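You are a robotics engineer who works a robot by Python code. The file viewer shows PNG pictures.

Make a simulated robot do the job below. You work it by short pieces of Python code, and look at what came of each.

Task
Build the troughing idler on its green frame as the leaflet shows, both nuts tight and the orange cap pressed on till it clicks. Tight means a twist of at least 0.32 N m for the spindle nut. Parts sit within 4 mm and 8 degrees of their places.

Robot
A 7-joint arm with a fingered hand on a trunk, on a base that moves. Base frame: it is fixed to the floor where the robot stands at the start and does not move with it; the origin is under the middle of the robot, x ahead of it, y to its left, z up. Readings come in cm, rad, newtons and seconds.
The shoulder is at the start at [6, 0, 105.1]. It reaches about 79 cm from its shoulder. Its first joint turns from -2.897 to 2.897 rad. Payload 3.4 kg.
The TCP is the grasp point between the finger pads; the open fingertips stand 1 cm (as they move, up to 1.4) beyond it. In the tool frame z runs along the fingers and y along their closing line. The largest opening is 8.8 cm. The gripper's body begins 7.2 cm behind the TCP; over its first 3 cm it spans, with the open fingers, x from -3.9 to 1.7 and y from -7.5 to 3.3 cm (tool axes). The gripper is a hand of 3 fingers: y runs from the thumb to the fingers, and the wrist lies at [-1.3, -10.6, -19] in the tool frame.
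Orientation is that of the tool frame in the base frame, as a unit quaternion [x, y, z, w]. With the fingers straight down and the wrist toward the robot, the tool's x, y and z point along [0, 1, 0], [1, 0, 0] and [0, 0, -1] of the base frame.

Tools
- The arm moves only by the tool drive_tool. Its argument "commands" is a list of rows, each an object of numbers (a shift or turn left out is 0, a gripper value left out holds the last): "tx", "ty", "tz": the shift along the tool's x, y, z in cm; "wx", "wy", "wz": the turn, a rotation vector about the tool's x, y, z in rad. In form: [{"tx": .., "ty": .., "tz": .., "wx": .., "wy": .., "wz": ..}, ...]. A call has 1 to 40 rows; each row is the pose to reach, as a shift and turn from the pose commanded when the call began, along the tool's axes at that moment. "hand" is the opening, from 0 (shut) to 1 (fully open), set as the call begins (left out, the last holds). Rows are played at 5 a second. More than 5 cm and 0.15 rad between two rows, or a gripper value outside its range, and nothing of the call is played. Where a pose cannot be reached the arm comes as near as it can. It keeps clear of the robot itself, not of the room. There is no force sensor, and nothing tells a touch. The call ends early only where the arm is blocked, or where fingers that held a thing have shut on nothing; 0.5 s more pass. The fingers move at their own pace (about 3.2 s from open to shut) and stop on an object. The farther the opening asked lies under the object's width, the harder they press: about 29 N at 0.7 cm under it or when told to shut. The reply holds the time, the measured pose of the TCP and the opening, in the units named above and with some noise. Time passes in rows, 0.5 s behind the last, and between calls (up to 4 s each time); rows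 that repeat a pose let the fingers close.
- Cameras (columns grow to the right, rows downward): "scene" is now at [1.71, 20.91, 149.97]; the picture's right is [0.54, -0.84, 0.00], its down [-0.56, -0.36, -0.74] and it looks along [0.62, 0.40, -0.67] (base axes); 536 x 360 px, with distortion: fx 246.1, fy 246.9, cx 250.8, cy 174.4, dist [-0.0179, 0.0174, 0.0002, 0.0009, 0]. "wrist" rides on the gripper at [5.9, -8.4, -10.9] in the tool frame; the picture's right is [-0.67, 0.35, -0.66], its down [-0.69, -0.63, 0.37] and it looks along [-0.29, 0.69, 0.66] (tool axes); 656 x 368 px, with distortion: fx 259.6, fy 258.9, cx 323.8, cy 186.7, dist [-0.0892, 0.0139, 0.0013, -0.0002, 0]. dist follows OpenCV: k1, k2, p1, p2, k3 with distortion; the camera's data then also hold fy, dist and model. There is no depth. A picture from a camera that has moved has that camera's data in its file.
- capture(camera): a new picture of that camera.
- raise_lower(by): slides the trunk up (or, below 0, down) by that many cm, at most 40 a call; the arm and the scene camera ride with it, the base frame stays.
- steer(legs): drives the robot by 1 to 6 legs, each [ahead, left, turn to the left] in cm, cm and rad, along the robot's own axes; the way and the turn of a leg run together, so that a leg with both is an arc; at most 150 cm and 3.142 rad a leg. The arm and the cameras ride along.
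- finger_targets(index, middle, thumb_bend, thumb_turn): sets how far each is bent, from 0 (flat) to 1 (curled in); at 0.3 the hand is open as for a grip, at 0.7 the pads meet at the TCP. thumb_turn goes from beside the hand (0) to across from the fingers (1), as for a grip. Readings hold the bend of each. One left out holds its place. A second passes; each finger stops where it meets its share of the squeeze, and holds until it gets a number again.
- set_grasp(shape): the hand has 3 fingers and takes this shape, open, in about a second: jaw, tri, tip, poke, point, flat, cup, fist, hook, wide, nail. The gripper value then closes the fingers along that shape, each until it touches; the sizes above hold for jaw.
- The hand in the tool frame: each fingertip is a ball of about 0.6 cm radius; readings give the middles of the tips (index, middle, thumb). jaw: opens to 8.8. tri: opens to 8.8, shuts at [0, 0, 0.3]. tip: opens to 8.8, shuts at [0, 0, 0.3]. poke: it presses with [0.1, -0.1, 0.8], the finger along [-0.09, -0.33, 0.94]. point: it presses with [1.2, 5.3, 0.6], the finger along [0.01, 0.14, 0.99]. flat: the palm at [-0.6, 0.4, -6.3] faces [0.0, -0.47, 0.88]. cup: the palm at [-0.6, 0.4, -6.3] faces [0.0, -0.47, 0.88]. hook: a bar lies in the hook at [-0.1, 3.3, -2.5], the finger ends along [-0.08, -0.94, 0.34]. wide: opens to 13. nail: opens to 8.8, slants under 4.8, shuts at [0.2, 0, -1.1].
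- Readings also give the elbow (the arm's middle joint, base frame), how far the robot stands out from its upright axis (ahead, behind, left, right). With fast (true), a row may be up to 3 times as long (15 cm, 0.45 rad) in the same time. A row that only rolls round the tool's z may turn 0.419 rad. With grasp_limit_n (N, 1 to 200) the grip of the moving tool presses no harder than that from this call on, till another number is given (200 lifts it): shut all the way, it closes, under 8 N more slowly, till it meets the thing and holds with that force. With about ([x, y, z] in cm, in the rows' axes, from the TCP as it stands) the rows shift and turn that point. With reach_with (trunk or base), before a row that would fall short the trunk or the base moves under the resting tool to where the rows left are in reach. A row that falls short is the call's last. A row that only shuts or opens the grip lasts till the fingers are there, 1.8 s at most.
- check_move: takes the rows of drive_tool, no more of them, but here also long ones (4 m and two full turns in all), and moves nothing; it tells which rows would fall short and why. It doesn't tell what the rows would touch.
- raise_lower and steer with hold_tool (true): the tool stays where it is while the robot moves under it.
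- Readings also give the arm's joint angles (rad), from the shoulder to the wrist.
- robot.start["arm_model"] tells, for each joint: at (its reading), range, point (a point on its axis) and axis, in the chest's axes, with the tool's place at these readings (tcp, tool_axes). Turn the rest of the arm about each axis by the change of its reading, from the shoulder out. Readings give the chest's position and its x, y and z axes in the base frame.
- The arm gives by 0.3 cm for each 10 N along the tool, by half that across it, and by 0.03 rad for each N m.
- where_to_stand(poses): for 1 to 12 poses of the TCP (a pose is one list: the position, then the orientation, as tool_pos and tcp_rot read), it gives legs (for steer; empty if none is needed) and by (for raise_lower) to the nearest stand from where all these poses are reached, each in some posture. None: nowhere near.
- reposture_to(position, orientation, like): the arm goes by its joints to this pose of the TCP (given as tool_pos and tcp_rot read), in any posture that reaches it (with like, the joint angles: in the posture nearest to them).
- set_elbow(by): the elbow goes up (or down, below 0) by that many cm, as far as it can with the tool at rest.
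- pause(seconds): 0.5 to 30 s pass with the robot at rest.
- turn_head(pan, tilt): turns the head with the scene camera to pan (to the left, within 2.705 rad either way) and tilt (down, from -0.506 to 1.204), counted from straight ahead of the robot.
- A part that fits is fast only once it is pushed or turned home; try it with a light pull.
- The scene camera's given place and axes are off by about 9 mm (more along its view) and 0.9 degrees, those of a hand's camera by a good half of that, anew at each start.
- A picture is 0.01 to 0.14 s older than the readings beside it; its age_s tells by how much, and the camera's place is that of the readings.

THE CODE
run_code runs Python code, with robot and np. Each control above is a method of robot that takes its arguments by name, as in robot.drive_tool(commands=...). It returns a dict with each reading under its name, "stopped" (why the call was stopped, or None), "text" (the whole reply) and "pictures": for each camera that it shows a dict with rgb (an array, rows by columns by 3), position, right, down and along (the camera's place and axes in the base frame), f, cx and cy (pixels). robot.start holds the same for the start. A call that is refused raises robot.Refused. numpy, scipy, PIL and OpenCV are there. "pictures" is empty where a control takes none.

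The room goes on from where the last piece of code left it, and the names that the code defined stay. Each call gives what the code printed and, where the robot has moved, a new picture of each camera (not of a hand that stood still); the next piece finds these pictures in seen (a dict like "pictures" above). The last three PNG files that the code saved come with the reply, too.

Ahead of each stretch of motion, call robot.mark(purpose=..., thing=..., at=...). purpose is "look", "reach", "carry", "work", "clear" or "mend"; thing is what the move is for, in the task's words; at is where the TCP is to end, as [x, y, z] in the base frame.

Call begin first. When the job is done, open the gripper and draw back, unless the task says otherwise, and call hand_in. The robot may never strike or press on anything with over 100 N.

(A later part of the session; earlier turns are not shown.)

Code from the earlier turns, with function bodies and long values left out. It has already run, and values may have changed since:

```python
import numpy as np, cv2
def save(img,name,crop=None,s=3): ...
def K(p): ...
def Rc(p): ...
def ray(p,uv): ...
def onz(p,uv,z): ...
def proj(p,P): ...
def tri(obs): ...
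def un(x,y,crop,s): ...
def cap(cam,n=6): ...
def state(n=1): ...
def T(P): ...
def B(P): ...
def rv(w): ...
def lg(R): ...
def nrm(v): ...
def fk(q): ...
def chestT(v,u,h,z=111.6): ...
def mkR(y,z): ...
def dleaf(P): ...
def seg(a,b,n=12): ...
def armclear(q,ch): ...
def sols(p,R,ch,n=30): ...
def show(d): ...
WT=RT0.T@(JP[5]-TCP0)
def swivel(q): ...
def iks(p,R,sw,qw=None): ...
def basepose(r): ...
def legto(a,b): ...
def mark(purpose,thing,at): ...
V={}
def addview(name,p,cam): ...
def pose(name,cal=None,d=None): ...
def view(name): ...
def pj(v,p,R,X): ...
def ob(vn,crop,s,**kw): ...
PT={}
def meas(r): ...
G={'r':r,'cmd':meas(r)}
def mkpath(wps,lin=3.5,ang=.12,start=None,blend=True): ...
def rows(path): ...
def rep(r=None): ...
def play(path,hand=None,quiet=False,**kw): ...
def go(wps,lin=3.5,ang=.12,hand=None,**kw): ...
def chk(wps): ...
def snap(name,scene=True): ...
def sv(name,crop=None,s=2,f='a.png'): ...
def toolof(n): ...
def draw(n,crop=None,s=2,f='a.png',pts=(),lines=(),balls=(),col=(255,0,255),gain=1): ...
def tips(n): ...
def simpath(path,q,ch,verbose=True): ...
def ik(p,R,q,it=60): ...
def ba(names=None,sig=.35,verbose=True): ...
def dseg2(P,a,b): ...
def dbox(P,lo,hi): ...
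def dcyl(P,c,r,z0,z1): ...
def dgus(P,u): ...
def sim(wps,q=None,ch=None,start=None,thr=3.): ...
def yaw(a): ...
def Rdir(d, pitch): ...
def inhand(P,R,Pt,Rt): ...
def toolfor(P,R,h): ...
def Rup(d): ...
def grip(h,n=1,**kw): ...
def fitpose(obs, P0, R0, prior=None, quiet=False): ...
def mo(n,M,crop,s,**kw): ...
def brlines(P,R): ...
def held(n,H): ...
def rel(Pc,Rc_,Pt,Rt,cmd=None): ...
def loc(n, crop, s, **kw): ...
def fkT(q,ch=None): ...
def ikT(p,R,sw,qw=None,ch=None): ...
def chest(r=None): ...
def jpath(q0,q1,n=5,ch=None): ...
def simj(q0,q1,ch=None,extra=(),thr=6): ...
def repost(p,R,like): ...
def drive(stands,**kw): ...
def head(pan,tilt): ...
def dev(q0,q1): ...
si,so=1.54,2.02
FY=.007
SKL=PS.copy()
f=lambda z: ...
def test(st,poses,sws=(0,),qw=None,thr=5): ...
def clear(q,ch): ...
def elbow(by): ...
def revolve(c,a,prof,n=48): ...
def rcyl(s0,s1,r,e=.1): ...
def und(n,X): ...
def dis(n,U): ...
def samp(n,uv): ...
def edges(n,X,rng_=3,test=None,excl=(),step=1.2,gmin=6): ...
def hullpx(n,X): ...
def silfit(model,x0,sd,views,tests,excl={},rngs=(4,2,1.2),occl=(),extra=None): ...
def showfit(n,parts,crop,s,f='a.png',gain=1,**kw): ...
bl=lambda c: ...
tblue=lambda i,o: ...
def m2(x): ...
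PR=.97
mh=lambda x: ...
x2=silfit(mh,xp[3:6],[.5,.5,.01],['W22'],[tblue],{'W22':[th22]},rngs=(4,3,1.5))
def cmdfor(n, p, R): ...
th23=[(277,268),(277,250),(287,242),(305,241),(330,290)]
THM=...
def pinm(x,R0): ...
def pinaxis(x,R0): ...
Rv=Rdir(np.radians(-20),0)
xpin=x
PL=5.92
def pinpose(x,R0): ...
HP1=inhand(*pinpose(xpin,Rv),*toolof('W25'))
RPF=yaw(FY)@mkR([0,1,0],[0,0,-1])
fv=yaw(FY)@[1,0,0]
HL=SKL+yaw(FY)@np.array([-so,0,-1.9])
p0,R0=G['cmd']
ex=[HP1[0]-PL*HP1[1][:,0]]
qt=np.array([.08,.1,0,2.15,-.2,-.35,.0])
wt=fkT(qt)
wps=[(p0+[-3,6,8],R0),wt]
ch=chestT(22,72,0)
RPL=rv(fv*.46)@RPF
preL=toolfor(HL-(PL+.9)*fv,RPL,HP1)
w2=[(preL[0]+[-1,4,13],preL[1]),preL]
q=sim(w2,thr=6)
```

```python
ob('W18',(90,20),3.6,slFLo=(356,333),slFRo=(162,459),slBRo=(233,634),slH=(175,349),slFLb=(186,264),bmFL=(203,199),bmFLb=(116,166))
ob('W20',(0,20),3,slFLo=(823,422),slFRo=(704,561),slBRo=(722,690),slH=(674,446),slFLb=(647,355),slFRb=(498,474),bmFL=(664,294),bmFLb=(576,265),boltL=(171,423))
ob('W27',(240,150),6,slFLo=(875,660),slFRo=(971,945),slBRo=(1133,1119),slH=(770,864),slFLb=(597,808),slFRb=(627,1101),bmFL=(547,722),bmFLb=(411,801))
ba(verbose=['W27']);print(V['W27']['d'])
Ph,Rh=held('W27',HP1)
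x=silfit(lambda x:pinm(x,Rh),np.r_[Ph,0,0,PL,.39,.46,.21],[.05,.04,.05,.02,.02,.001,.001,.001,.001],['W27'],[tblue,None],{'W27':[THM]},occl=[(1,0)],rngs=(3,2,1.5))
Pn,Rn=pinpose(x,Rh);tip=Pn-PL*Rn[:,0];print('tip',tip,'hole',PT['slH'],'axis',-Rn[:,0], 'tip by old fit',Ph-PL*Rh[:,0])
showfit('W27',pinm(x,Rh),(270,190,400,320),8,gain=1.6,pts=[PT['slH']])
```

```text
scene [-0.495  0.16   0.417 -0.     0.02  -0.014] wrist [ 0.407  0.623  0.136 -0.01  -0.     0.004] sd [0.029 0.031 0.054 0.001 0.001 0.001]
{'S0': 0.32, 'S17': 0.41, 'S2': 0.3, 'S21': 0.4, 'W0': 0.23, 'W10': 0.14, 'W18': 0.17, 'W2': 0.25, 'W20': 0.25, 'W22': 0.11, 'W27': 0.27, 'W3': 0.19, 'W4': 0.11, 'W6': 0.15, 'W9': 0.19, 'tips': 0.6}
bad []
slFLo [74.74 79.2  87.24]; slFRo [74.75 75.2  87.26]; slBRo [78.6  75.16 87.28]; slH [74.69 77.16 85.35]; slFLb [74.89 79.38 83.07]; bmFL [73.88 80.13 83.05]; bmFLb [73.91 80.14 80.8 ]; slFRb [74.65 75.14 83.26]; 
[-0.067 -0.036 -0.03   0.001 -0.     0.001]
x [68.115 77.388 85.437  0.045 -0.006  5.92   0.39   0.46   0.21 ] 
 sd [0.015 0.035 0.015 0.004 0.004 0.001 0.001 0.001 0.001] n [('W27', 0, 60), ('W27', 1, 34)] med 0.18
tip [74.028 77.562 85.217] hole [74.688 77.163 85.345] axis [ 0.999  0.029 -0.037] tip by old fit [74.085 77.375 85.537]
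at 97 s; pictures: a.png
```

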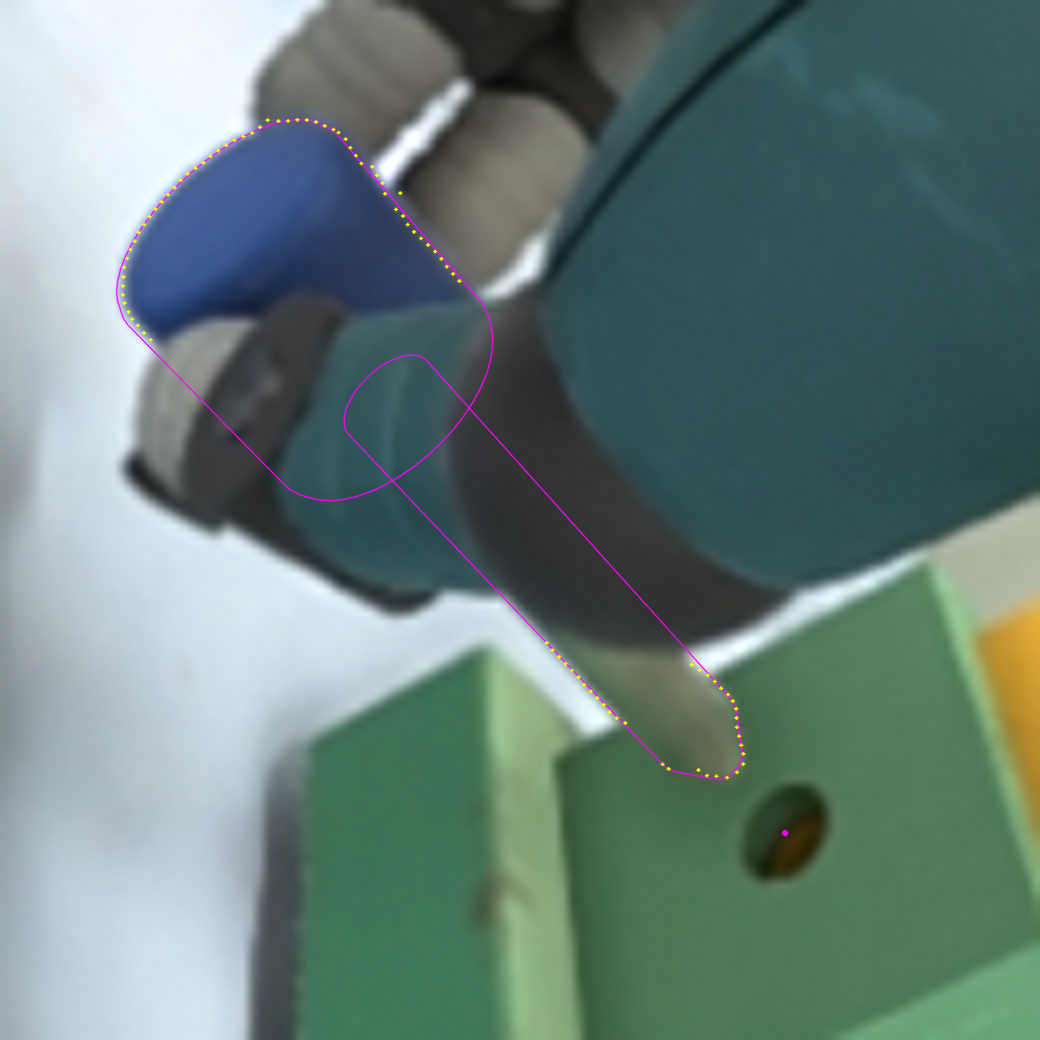

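```python
HP1=inhand(Pn,Rn,*toolof('W27'));HL=PT['slH']+[0,.02,-.02]
c0=G['cmd'];P27,R27=Pn,Rn;f=lambda d:rel(P27,R27,HL+(d-PL)*fv,RPL,c0)
mark('work','first blue pin',f(4.9)[0])
go([f(-.35),f(.9)],lin=.3)
snap('28',False)
def pinfit(n,H,show=True):
    Ph,Rh=held(n,H)
    x=silfit(lambda x:pinm(x,Rh),np.r_[Ph,0,0,PL,.39,.46,.21],[.05,.04,.05,.03,.02,.001,.001,.001,.001],[n],[tblue,None],{n:[THM]},occl=[(1,0)],rngs=(4,2,1.5))
    if show: showfit(n,pinm(x,Rh),(270,190,400,320),8,gain=1.5)
    return pinpose(x,Rh)
Ph,Rh=held('W28',HP1);G['E']=[]
showfit('W28',pinm(np.r_[Ph,0,0,PL,.39,.46,.21],Rh),(270,190,400,320),8,gain=1.6,pts=[PT['slH']]);draw('W28',(320,250,400,320),12,'b.png',gain=1.8)
```

```text
t 98.2 stop None p [69.2  77.28 85.66] err [-0.09  0.16  0.2 ] [-0.     0.005 -0.002] open 1.36 q [ 0.44  0.98  0.16  1.67 -2.04 -1.16  0.42] chest [ 21.8  71.8 111.7]
at 98 s; pictures: scene, wrist, a.png, b.png
```

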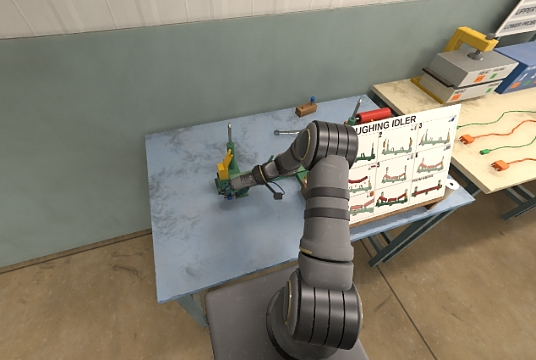

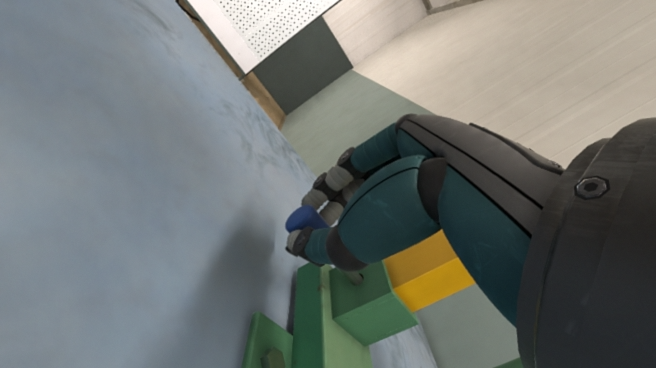

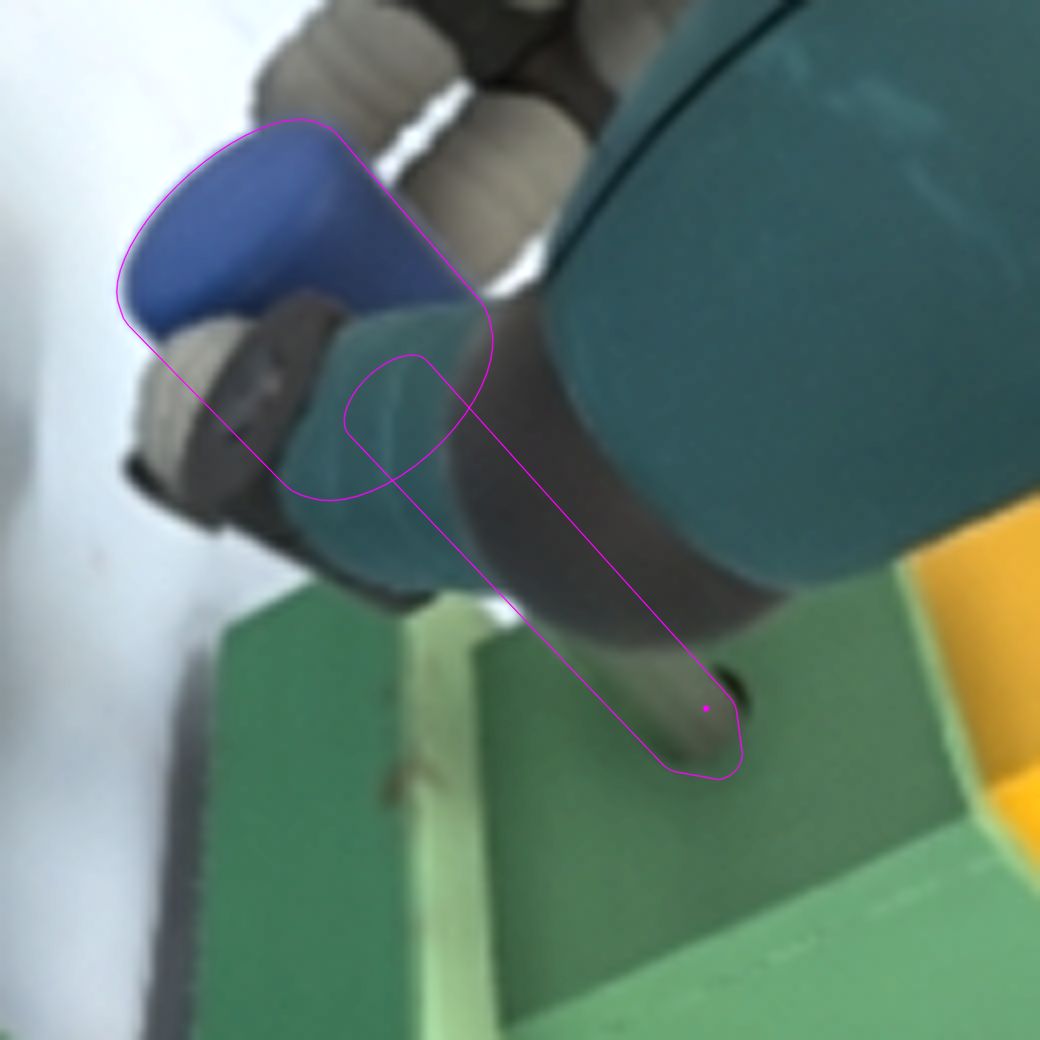

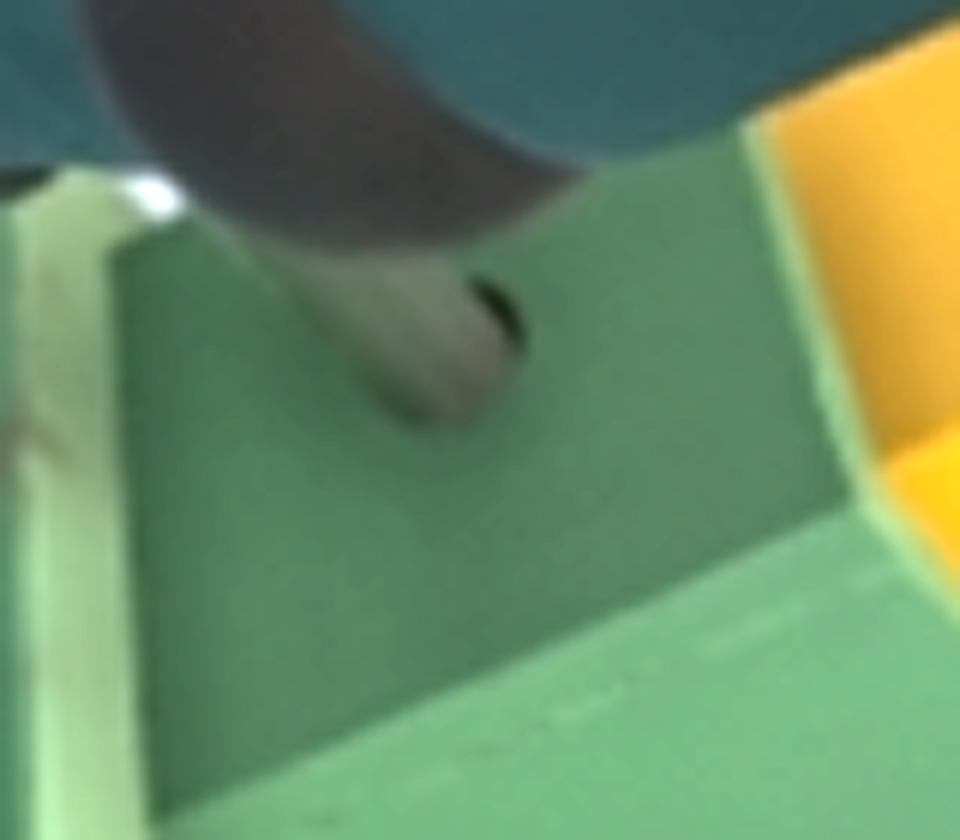

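```python
HL=HL+[0,0,.06]
go([f(4.5)],lin=.5)
snap('29',False)
Ph,Rh=held('W29',HP1);print(Ph,(PT['slH']-Ph)@fv-1,G['r']['fingertips'])
showfit('W29',pinm(np.r_[Ph,0,0,PL,.39,.46,.21],Rh),(240,160,400,320),7,gain=1.6,pts=[PT[k] for k in ('slH','slFRo','slFRb','slBRo','bmFL','bmFLb')])
```

```text
t 100.6 stop None p [72.9  77.24 85.53] err [0.01 0.1  0.01] [-0.003  0.001 -0.007] open 1.39 q [ 0.39  1.06  0.15  1.49 -2.05 -1.18  0.51] chest [ 21.8  71.8 111.7]
[73.087 77.158 85.16 ] 0.6005647196167918 [[0.58, 1.15, 0.36], [-0.84, 1.2, 0.25], [0.13, -1.46, 0.17]]
at 101 s; pictures: scene, wrist, a.png
```

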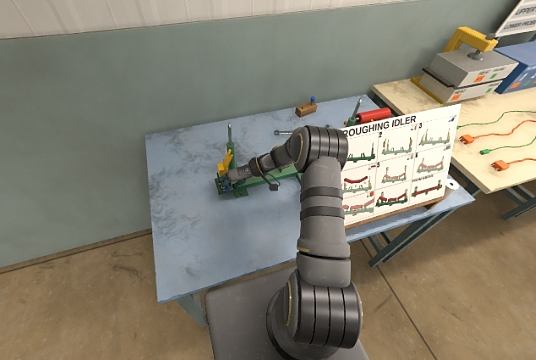

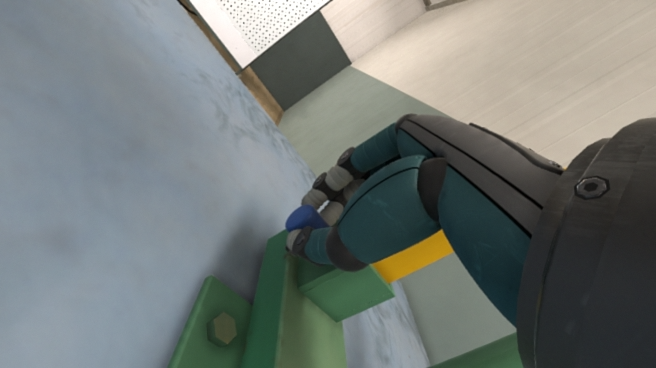

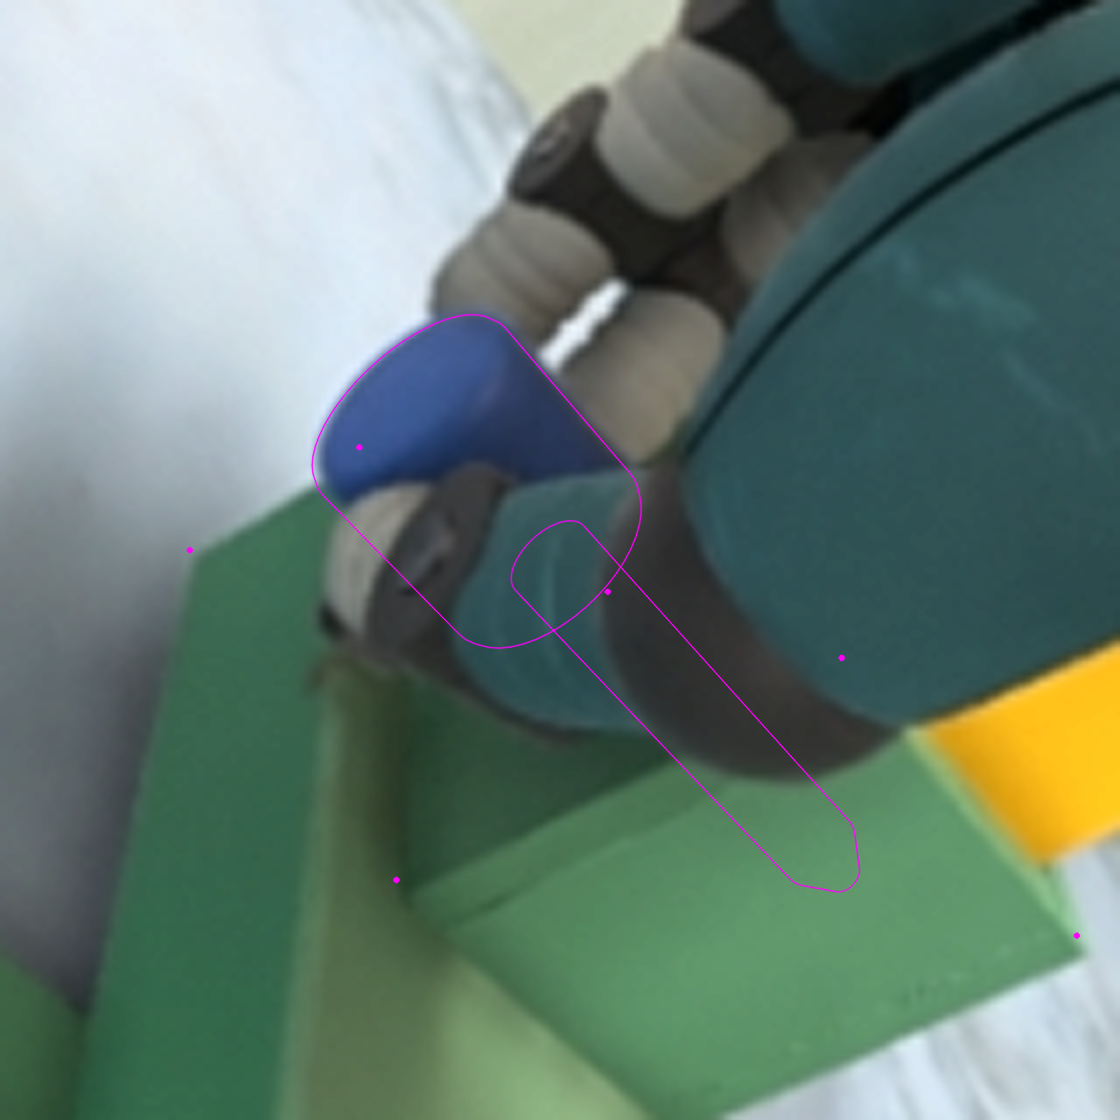

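```python
go([f(5.4)],lin=.25,grasp_limit_n=17)
snap('30',False)
Ph,Rh=held('W30',HP1);print(Ph,(PT['slH']-Ph)@fv-1,G['r']['fingertips'])
showfit('W30',pinm(np.r_[PT['slH']-fv,0,0,PL,.39,.46,.21],RPL),(240,160,400,320),7,gain=1.6,pts=[PT[k] for k in ('slH','slFRo','slFRb','slBRo','bmFL','bmFLb')])
```

```text
t 101.8 stop None p [73.54 77.22 85.7 ] err [-0.26  0.07  0.18] [-0.001  0.001 -0.003] open 1.29 q [ 0.38  1.08  0.14  1.45 -2.05 -1.2   0.53] chest [ 21.7  71.8 111.7]
[73.734 77.133 85.068] -0.04674629658541796 [[0.6, 1.13, 0.32], [-0.84, 1.2, 0.25], [0.0, -1.51, 0.14]]
at 102 s; pictures: scene, wrist, a.png
```

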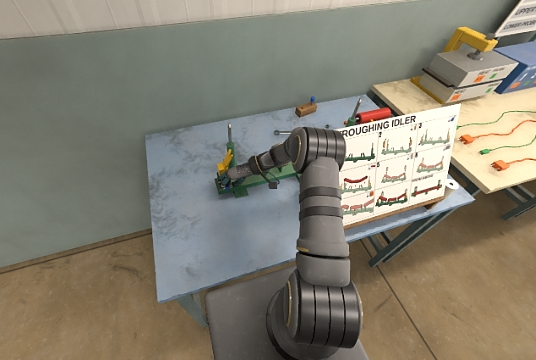

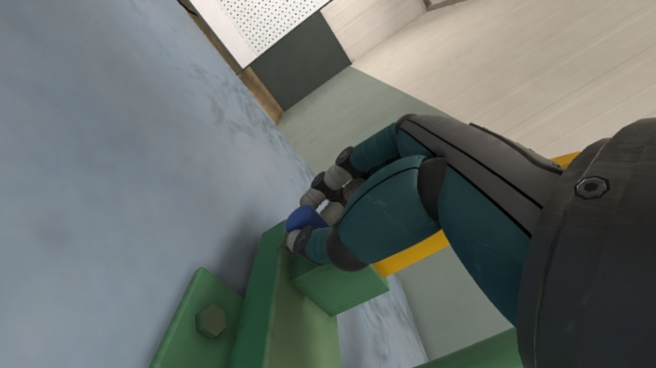

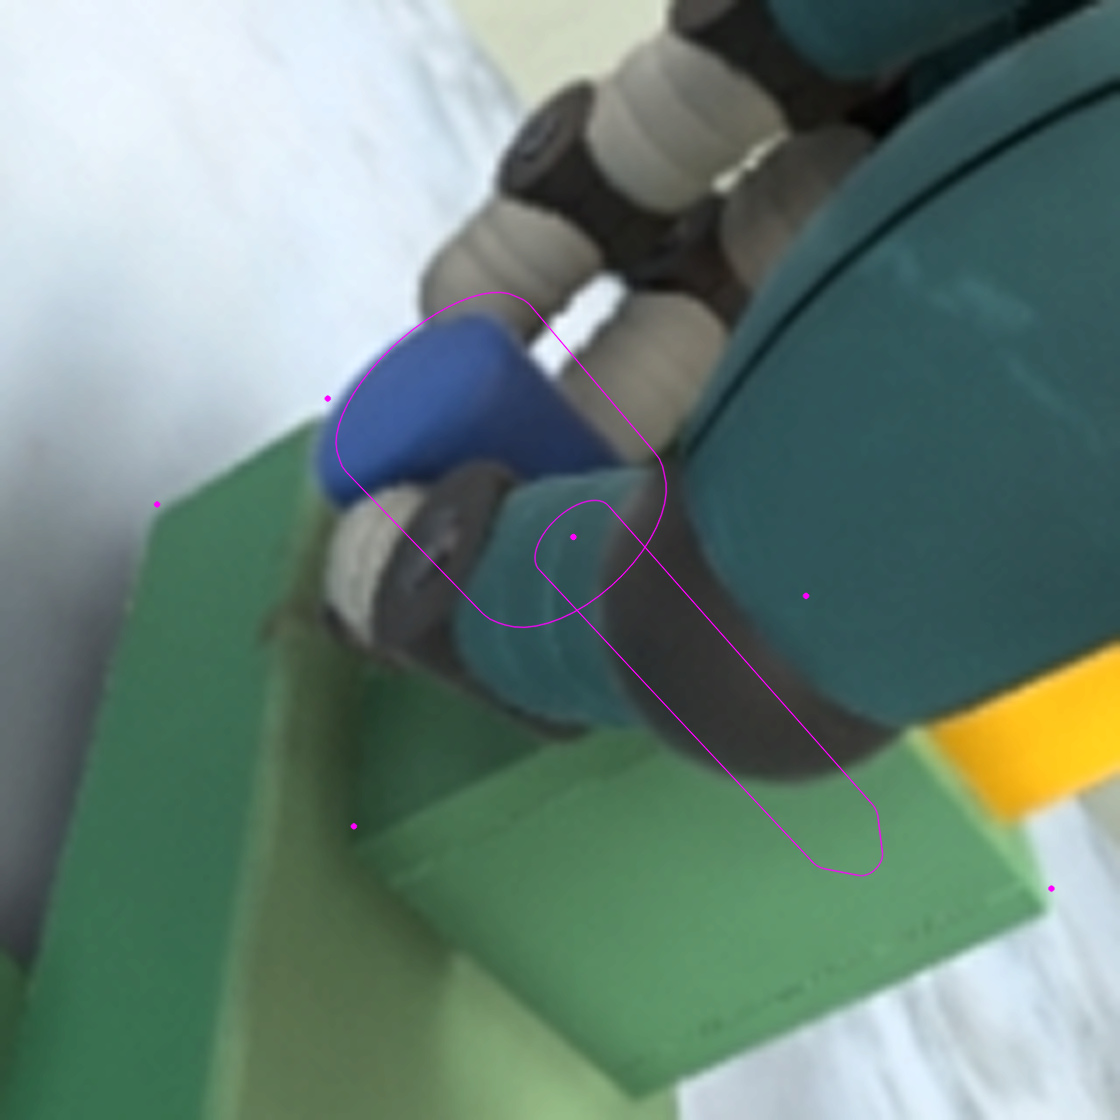

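```python
mark('clear','first blue pin',f(0)[0])
play([f(5.0)]*3,hand=.42)
go([(f(0.5)[0]+[0,1,1.5],f(0)[1])],lin=2)
snap('31');draw('W31',(280,230,440,368),7,gain=1.6);sv('S31',(190,130,310,230),10,'b.png')
```

```text
t 103.0 stop None p [73.46 77.18 85.76] err [0.07 0.03 0.24] [-0.006 -0.002 -0.004] open 3.5 q [ 0.38  1.07  0.14  1.46 -2.05 -1.19  0.53] chest [ 21.8  71.9 111.7]
t 104.3 stop None p [68.83 78.17 86.93] err [-0.06  0.06 -0.09] [-0.005 -0.001 -0.006] open 3.63 q [ 0.42  0.92  0.16  1.73 -2.01 -1.14  0.41] chest [ 21.8  71.9 111.7]
at 104 s; pictures: scene, wrist, a.png, b.png
```

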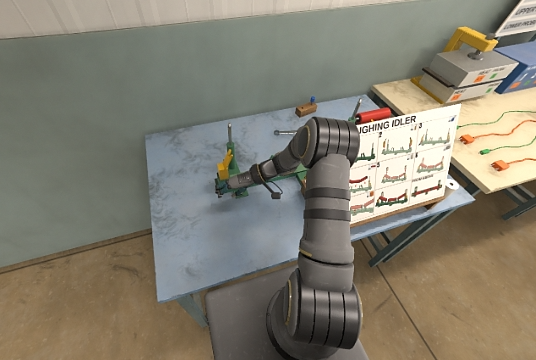

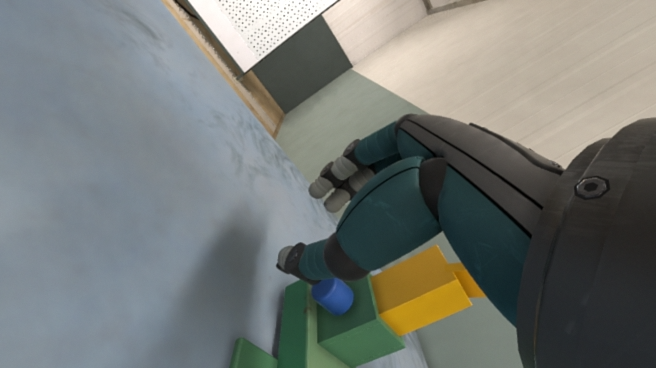

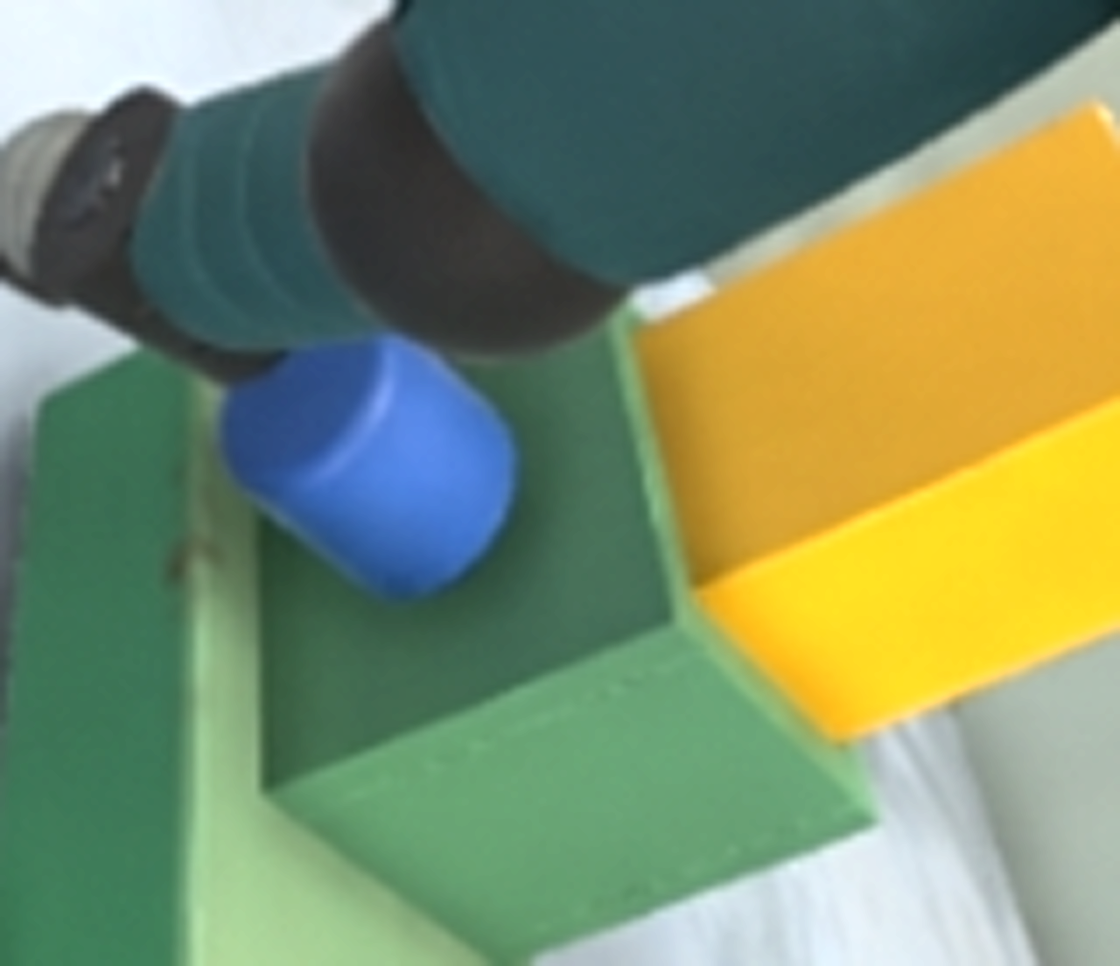

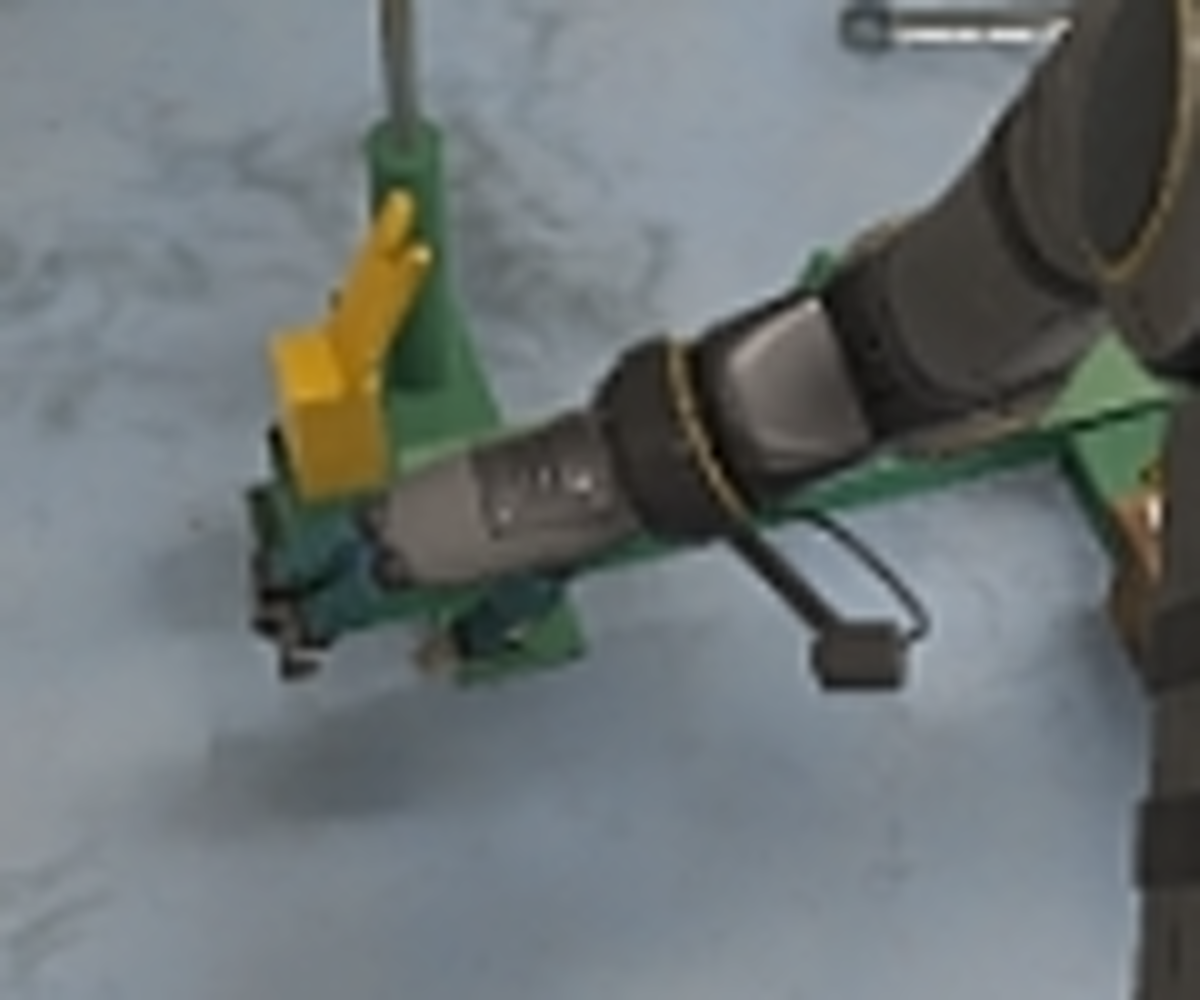

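```python
loc('W31',(280,230),7,slFRo=(679,617),slBRo=(879,821),slFRb=(264,794),bmFLb=(38,403))
mg=lambda x:[revolve(PT['slH']-(1+x[0])*fv+[0,x[1],x[2]],fv,rcyl(-1,1,PR))]
x=silfit(mg,[.1,0,-.04],[1,.04,.1],['W31'],[tblue],{'W31':[THM]})
showfit('W31',mg(x)+mg([0,0,-.04]),(300,260,380,340),10,gain=1.5)
```

```text
loc [-0.076 -0.072  0.078  0.002  0.     0.001] [-0.1  0.5 -0.1  0.   0.2 -0.2  0.  -0.6]
x [ 0.214 -0.015 -0.114] 
 sd [0.034 0.026 0.019] n [('W31', 0, 82)] med 0.24
at 104 s; pictures: a.png
```

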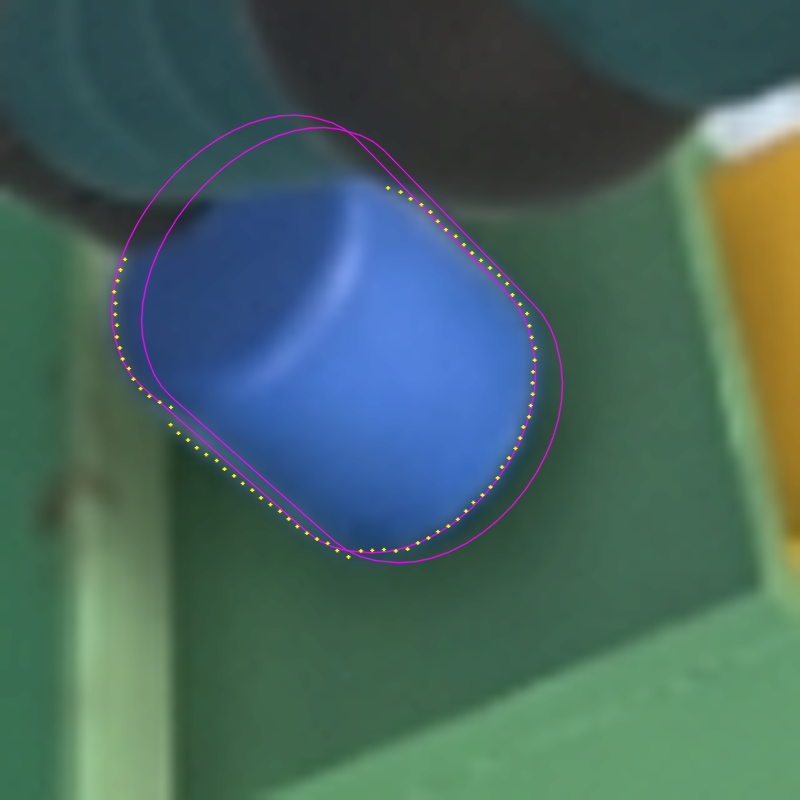

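```python
Rq=f(0)[1];mt=np.array([-.9,.75,.3])
pp=lambda g:(PT['slH']+[0,0,-.05]-(2+.58+g)*fv-Rq@mt,Rq)
mark('work','first blue pin',pp(-.3)[0])
pa=mkpath([pp(1.0)],.6)+mkpath([pp(-.3)],.35,start=pp(1.0))
play(pa,hand=.03,grasp_limit_n=8);print(G['r']['fingertips'])
snap('32',False);draw('W32',(260,170,400,320),7,'b.png',gain=1.6)
mark('clear','first blue pin',f(0)[0])
go([(f(0.5)[0]+[0,1,1.5],f(0)[1])],lin=2,hand=.42)
snap('33',False);draw('W33',(280,230,440,368),7,gain=1.6)
```

```text
t 107.0 stop None p [71.34 76.51 85.26] err [-0.12  0.09  0.16] [-0.005  0.    -0.003] open 0.18 q [ 0.42  1.04  0.15  1.55 -2.06 -1.18  0.47] chest [ 21.9  71.8 111.5]
[[0.61, 0.77, 0.29], [-0.9, 0.7, 0.41], [0.04, -0.82, 0.33]]
t 108.0 stop None p [68.8  78.16 87.1 ] err [-0.1   0.04  0.08] [-0.003 -0.002 -0.006] open 3.39 q [ 0.43  0.91  0.17  1.74 -2.02 -1.14  0.42] chest [ 21.9  71.8 111.5]
at 108 s; pictures: scene, wrist, b.png, a.png
```

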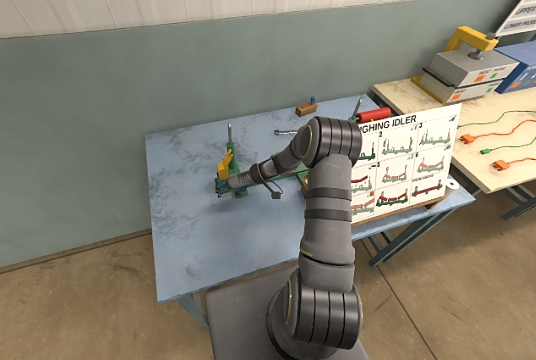

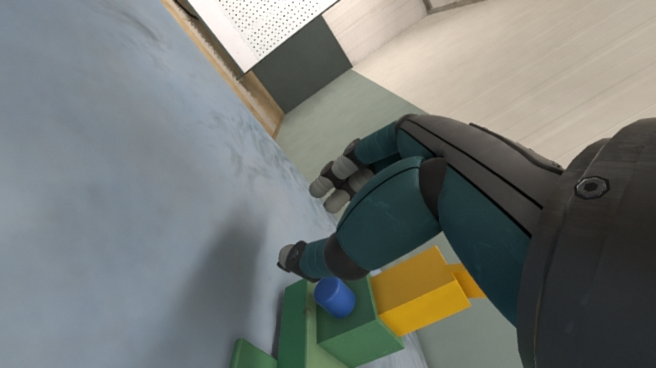

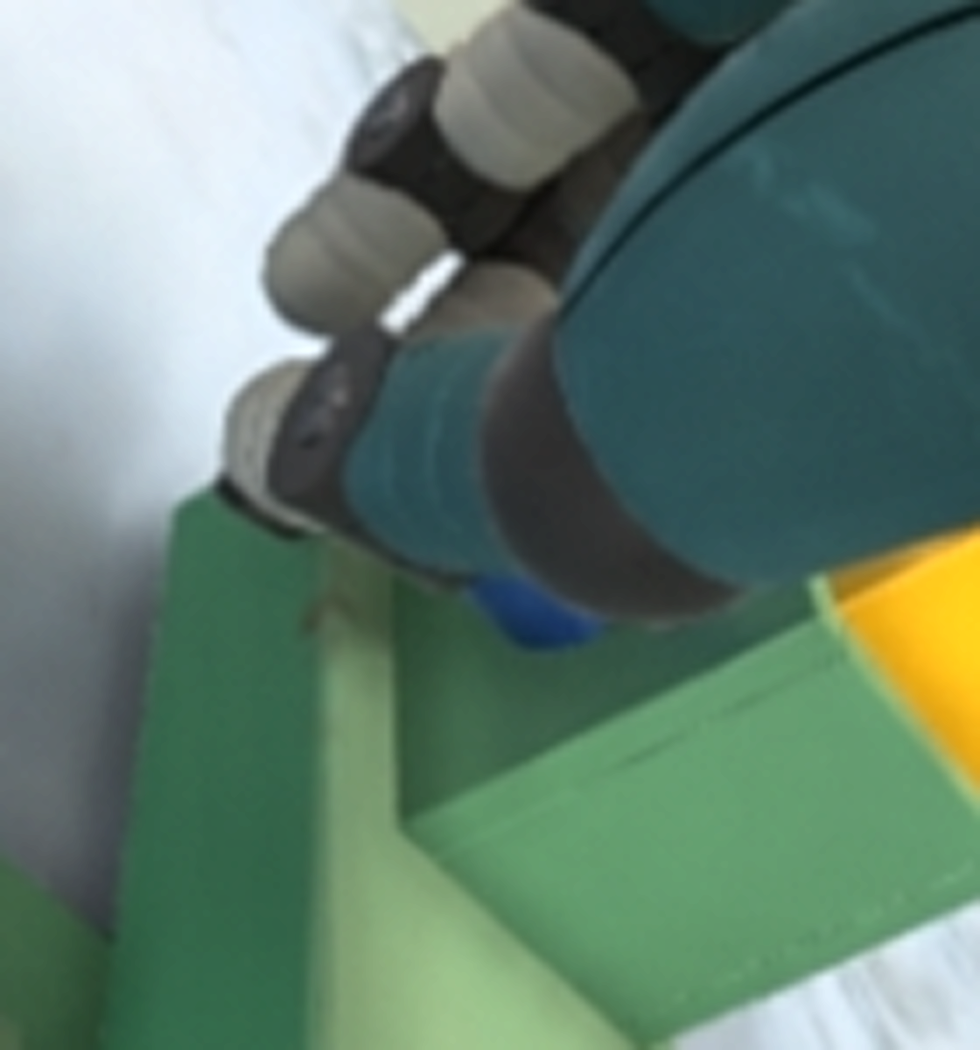

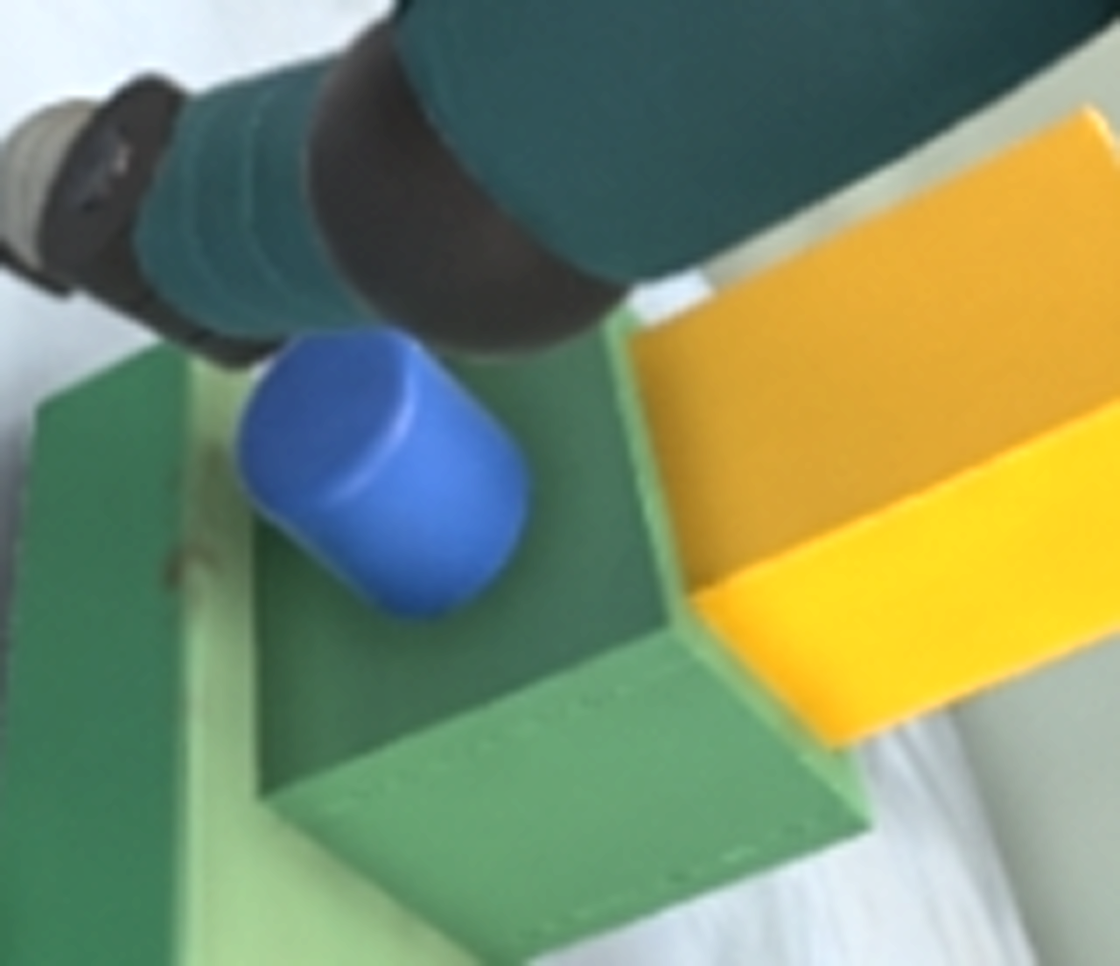

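```python
loc('W33',(280,230),7,slFRo=(675,622),slBRo=(874,825),slFRb=(260,798),bmFLb=(35,408))
silfit(mg,[.1,0,-.04],[1,.04,.1],['W33'],[tblue],{'W33':[THM]})
p0,R0=G['cmd'];wt=fkT(qt)
wps=[(p0+[-2,3,13],R0),wt];q=sim(wps,thr=6)
for v_,u_ in ((28,71.5),(34,71),(41,70),(48,69)): simj(q,q,chestT(v_,u_,0),thr=8)
Rk=Rdir(np.radians(-22),.09);Pk=x2+[0,0,.2]-.27*Rk[:,2]+.1*Rk[:,1]
pre=(Pk-3.5*Rk[:,2]+[0,0,.8],Rk);mid=(pre[0]+[0,9,9],Rdir(-.35,.22))
for st_ in [(48,69,0),(49,70,0)]:
    ch=chestT(*st_);sim([mid,pre,(Pk,Rk),(Pk+[0,0,5],Rk)],q=q,ch=ch,start=fkT(q,ch),thr=5)
```

```text
loc [-0.022  0.034  0.085  0.001  0.     0.001] [-0.2  0.6 -0.2  0.   0.3 -0.1  0.1 -0.7]
x [-0.1    0.007 -0.11 ] 
 sd [0.027 0.023 0.015] n [('W33', 0, 105)] med 0.23
0 [ 66.9  81.1 100. ] [ 0.42  0.47  0.22  1.95 -2.   -1.21  0.64] sw 0.10 dq 0.05  {'table': (6.0, 'ttip'), 'beam': (5.8, 'ttip'), 'brL': (4.6, 'palm')}
1 [ 79.5  69.7 110.2] [ 0.28  0.1   0.21  2.15 -0.17 -0.35 -0.05] sw 0.02 dq 0.19  {'brL': (5.7, 'ttip')}
[[85.6, 69.5, 110.3], [85.6, 69.5, 110.3], [85.6, 69.5, 110.3], [85.6, 69.5, 110.3], [85.6, 69.5, 110.3], [85.6, 69.5, 110.3], [85.6, 69.5, 110.3]] {'spL': (5.7, 'ttip', np.float64(0.0))}
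[[91.6, 69.0, 110.3], [91.6, 69.0, 110.3], [91.6, 69.0, 110.3], [91.6, 69.0, 110.3], [91.6, 69.0, 110.3], [91.6, 69.0, 110.3], [91.6, 69.0, 110.3]] {'spL': (7.3, 'ttip', np.float64(1.0))}
[[98.6, 68.0, 110.3], [98.6, 68.0, 110.3], [98.6, 68.0, 110.3], [98.6, 68.0, 110.3], [98.6, 68.0, 110.3], [98.6, 68.0, 110.3], [98.6, 68.0, 110.3]] {}
[[105.6, 67.0, 110.3], [105.6, 67.0, 110.3], [105.6, 67.0, 110.3], [105.6, 67.0, 110.3], [105.6, 67.0, 110.3], [105.6, 67.0, 110.3], [105.6, 67.0, 110.3]] {}
0 [106.9  36.4  96.8] [ 0.65  0.96  0.31  1.67  0.65 -1.08  0.91] sw 0.26 dq 0.06  {}
1 [106.9  27.4  87.8] [ 0.69  1.43  0.21  1.15  0.44 -1.04  1.1 ] sw 0.23 dq 0.08  {'board': (3.8, 'upper'), 'table': (3.6, 'flange')}
2 [110.1  26.1  86.7] [ 0.65  1.61  0.22  0.79  0.49 -0.9   0.99] sw 0.25 dq 0.13  {'board': (4.1, 'upper'), 'table': (2.5, 'flange')}
3 [110.1  26.1  91.7] [ 0.68  1.41  0.23  1.01  0.51 -0.93  0.98] sw 0.24 dq 0.06  {'table': (3.2, 'flange'), 'board': (4.1, 'upper')}
0 [106.9  36.4  96.8] [ 0.67  0.95  0.3   1.69  0.62 -1.07  0.93] sw 0.25 dq 0.06  {}
1 [106.9  27.4  87.8] [ 0.72  1.42  0.2   1.17  0.41 -1.04  1.12] sw 0.22 dq 0.08  {'board': (4.6, 'upper'), 'table': (3.6, 'flange')}
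2 [110.1  26.1  86.7] [ 0.68  1.59  0.21  0.83  0.46 -0.9   1.02] sw 0.24 dq 0.12  {'board': (4.9, 'upper'), 'table': (2.5, 'flange')}
3 [110.1  26.1  91.7] [ 0.7   1.39  0.22  1.04  0.48 -0.92  1.01] sw 0.24 dq 0.06  {'table': (3.2, 'flange')}
at 108 s; pictures: none, as the robot has not moved
```

```python
mark('reach','second blue pin',Pk)
go(wps);drive([(49,70,0)])
q=sim([mid,pre,(Pk,Rk)],thr=5)
if min(d for k,(d,n) in clear(q,chest()).items())>2:
    go([mid,pre],lin=3.2)
    snap('34',False)
    x2=silfit(mh,x2,[.5,.5,.04],['W34'],[tblue],{'W34':[th23]},rngs=(6,3,1.5))
    showfit('W34',mh(x2),(220,160,380,310),6,balls=tips('W34'))
```

```text
t 112.1 stop None p [ 79.36  69.88 110.31] err [-0.14  0.18  0.13] [0.001 0.002 0.002] open 3.55 q [ 0.24  0.1   0.17  2.14 -0.17 -0.33 -0.04] chest [ 21.8  71.8 111.5]
base [48.769 69.994 -0.002]
t 114.1 stop None p [106.42  67.87 110.41] err [0. 0. 0.] [0. 0. 0.] open 3.55 q [ 0.24  0.1   0.17  2.14 -0.18 -0.34 -0.04] chest [ 48.8  70.  111.5]
0 [106.9  36.4  96.8] [ 0.64  0.94  0.26  1.68  0.64 -1.06  0.95] sw 0.22 dq 0.06  {}
1 [106.9  27.4  87.8] [ 0.7   1.42  0.17  1.16  0.43 -1.03  1.13] sw 0.19 dq 0.08  {'board': (4.8, 'upper'), 'table': (3.6, 'flange')}
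2 [110.1  26.1  86.7] [ 0.66  1.6   0.18  0.81  0.49 -0.89  1.03] sw 0.21 dq 0.12  {'table': (2.5, 'flange')}
t 119.0 stop None p [107.06  27.22  87.54] err [ 0.17 -0.22 -0.29] [0.    0.002 0.004] open 3.55 q [ 0.69  1.43  0.15  1.13  0.44 -1.01  1.14] chest [ 48.8  70.1 111.6]
x [110.334  25.898  86.488] 
 sd [0.041 0.053 0.024] n [('W34', 0, 61)] med 0.13
at 119 s; pictures: scene, wrist, a.png
```

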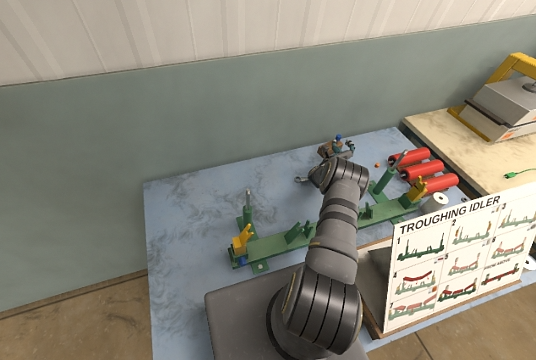

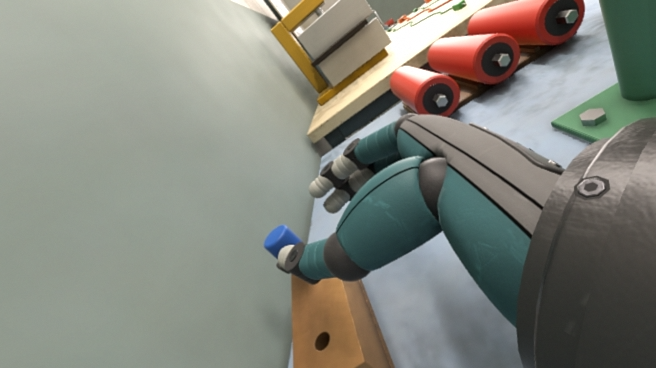

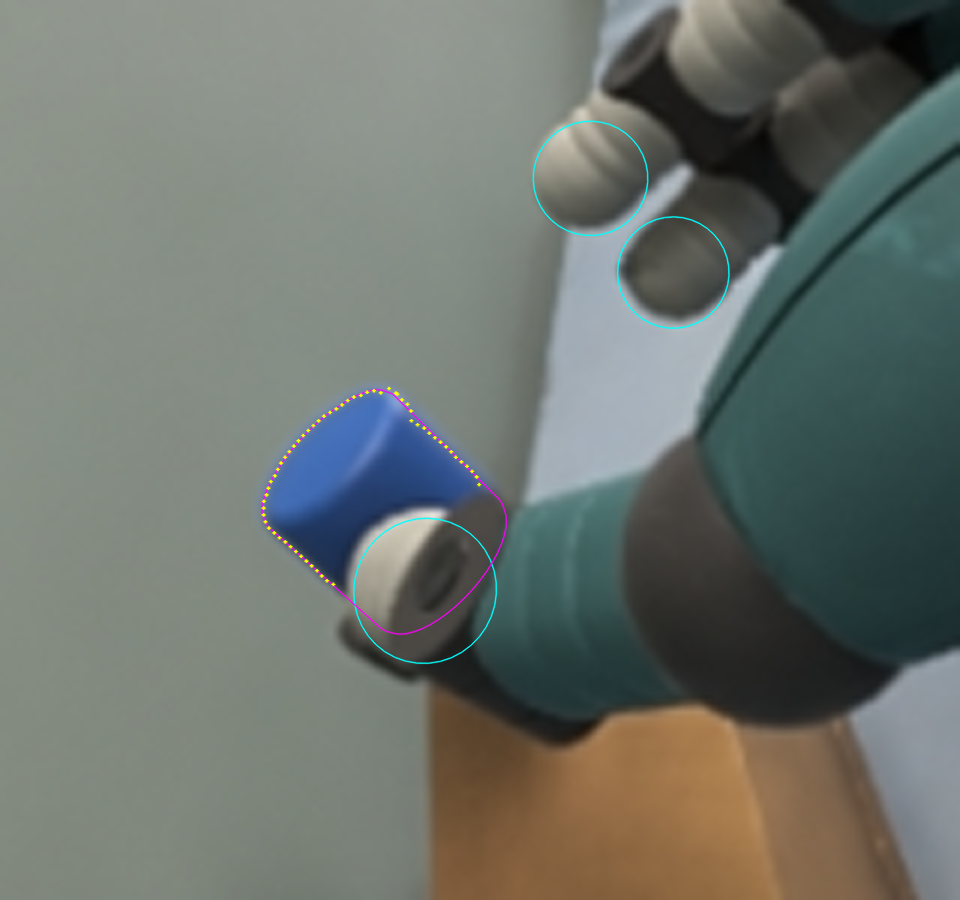

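```python
Pk=x2-Rk@np.array([-.17,-.13,.28]);tg=cmdfor('W34',Pk,Rk);print(tg[0]-Pk)
go([(tg[0]-1.5*Rk[:,2],tg[1]),tg],lin=1.2)
snap('35',False)
x2=silfit(mh,x2,[.5,.5,.08],['W35'],[tblue],{'W35':[th23]},rngs=(4,3,1.5))
showfit('W35',mh(x2),(260,150,380,290),6,balls=tips('W35'));p,R=toolof('W35');e=R.T@(x2-p);print(e,G['r']['fingertips'])
```

```text
[0.01  0.264 0.265]
t 120.3 stop None p [110.12  26.01  86.87] err [ 0.07 -0.13 -0.08] [-0.     0.003  0.007] open 3.55 q [ 0.65  1.59  0.17  0.82  0.5  -0.88  1.03] chest [ 48.8  70.1 111.6]
x [110.379  26.139  86.557] 
 sd [0.02  0.037 0.016] n [('W35', 0, 79)] med 0.12
[-0.223 -0.131  0.15 ] [[0.52, 2.44, 0.3], [-0.9, 2.41, 0.4], [0.01, -2.45, 0.27]]
at 120 s; pictures: scene, wrist, a.png
```

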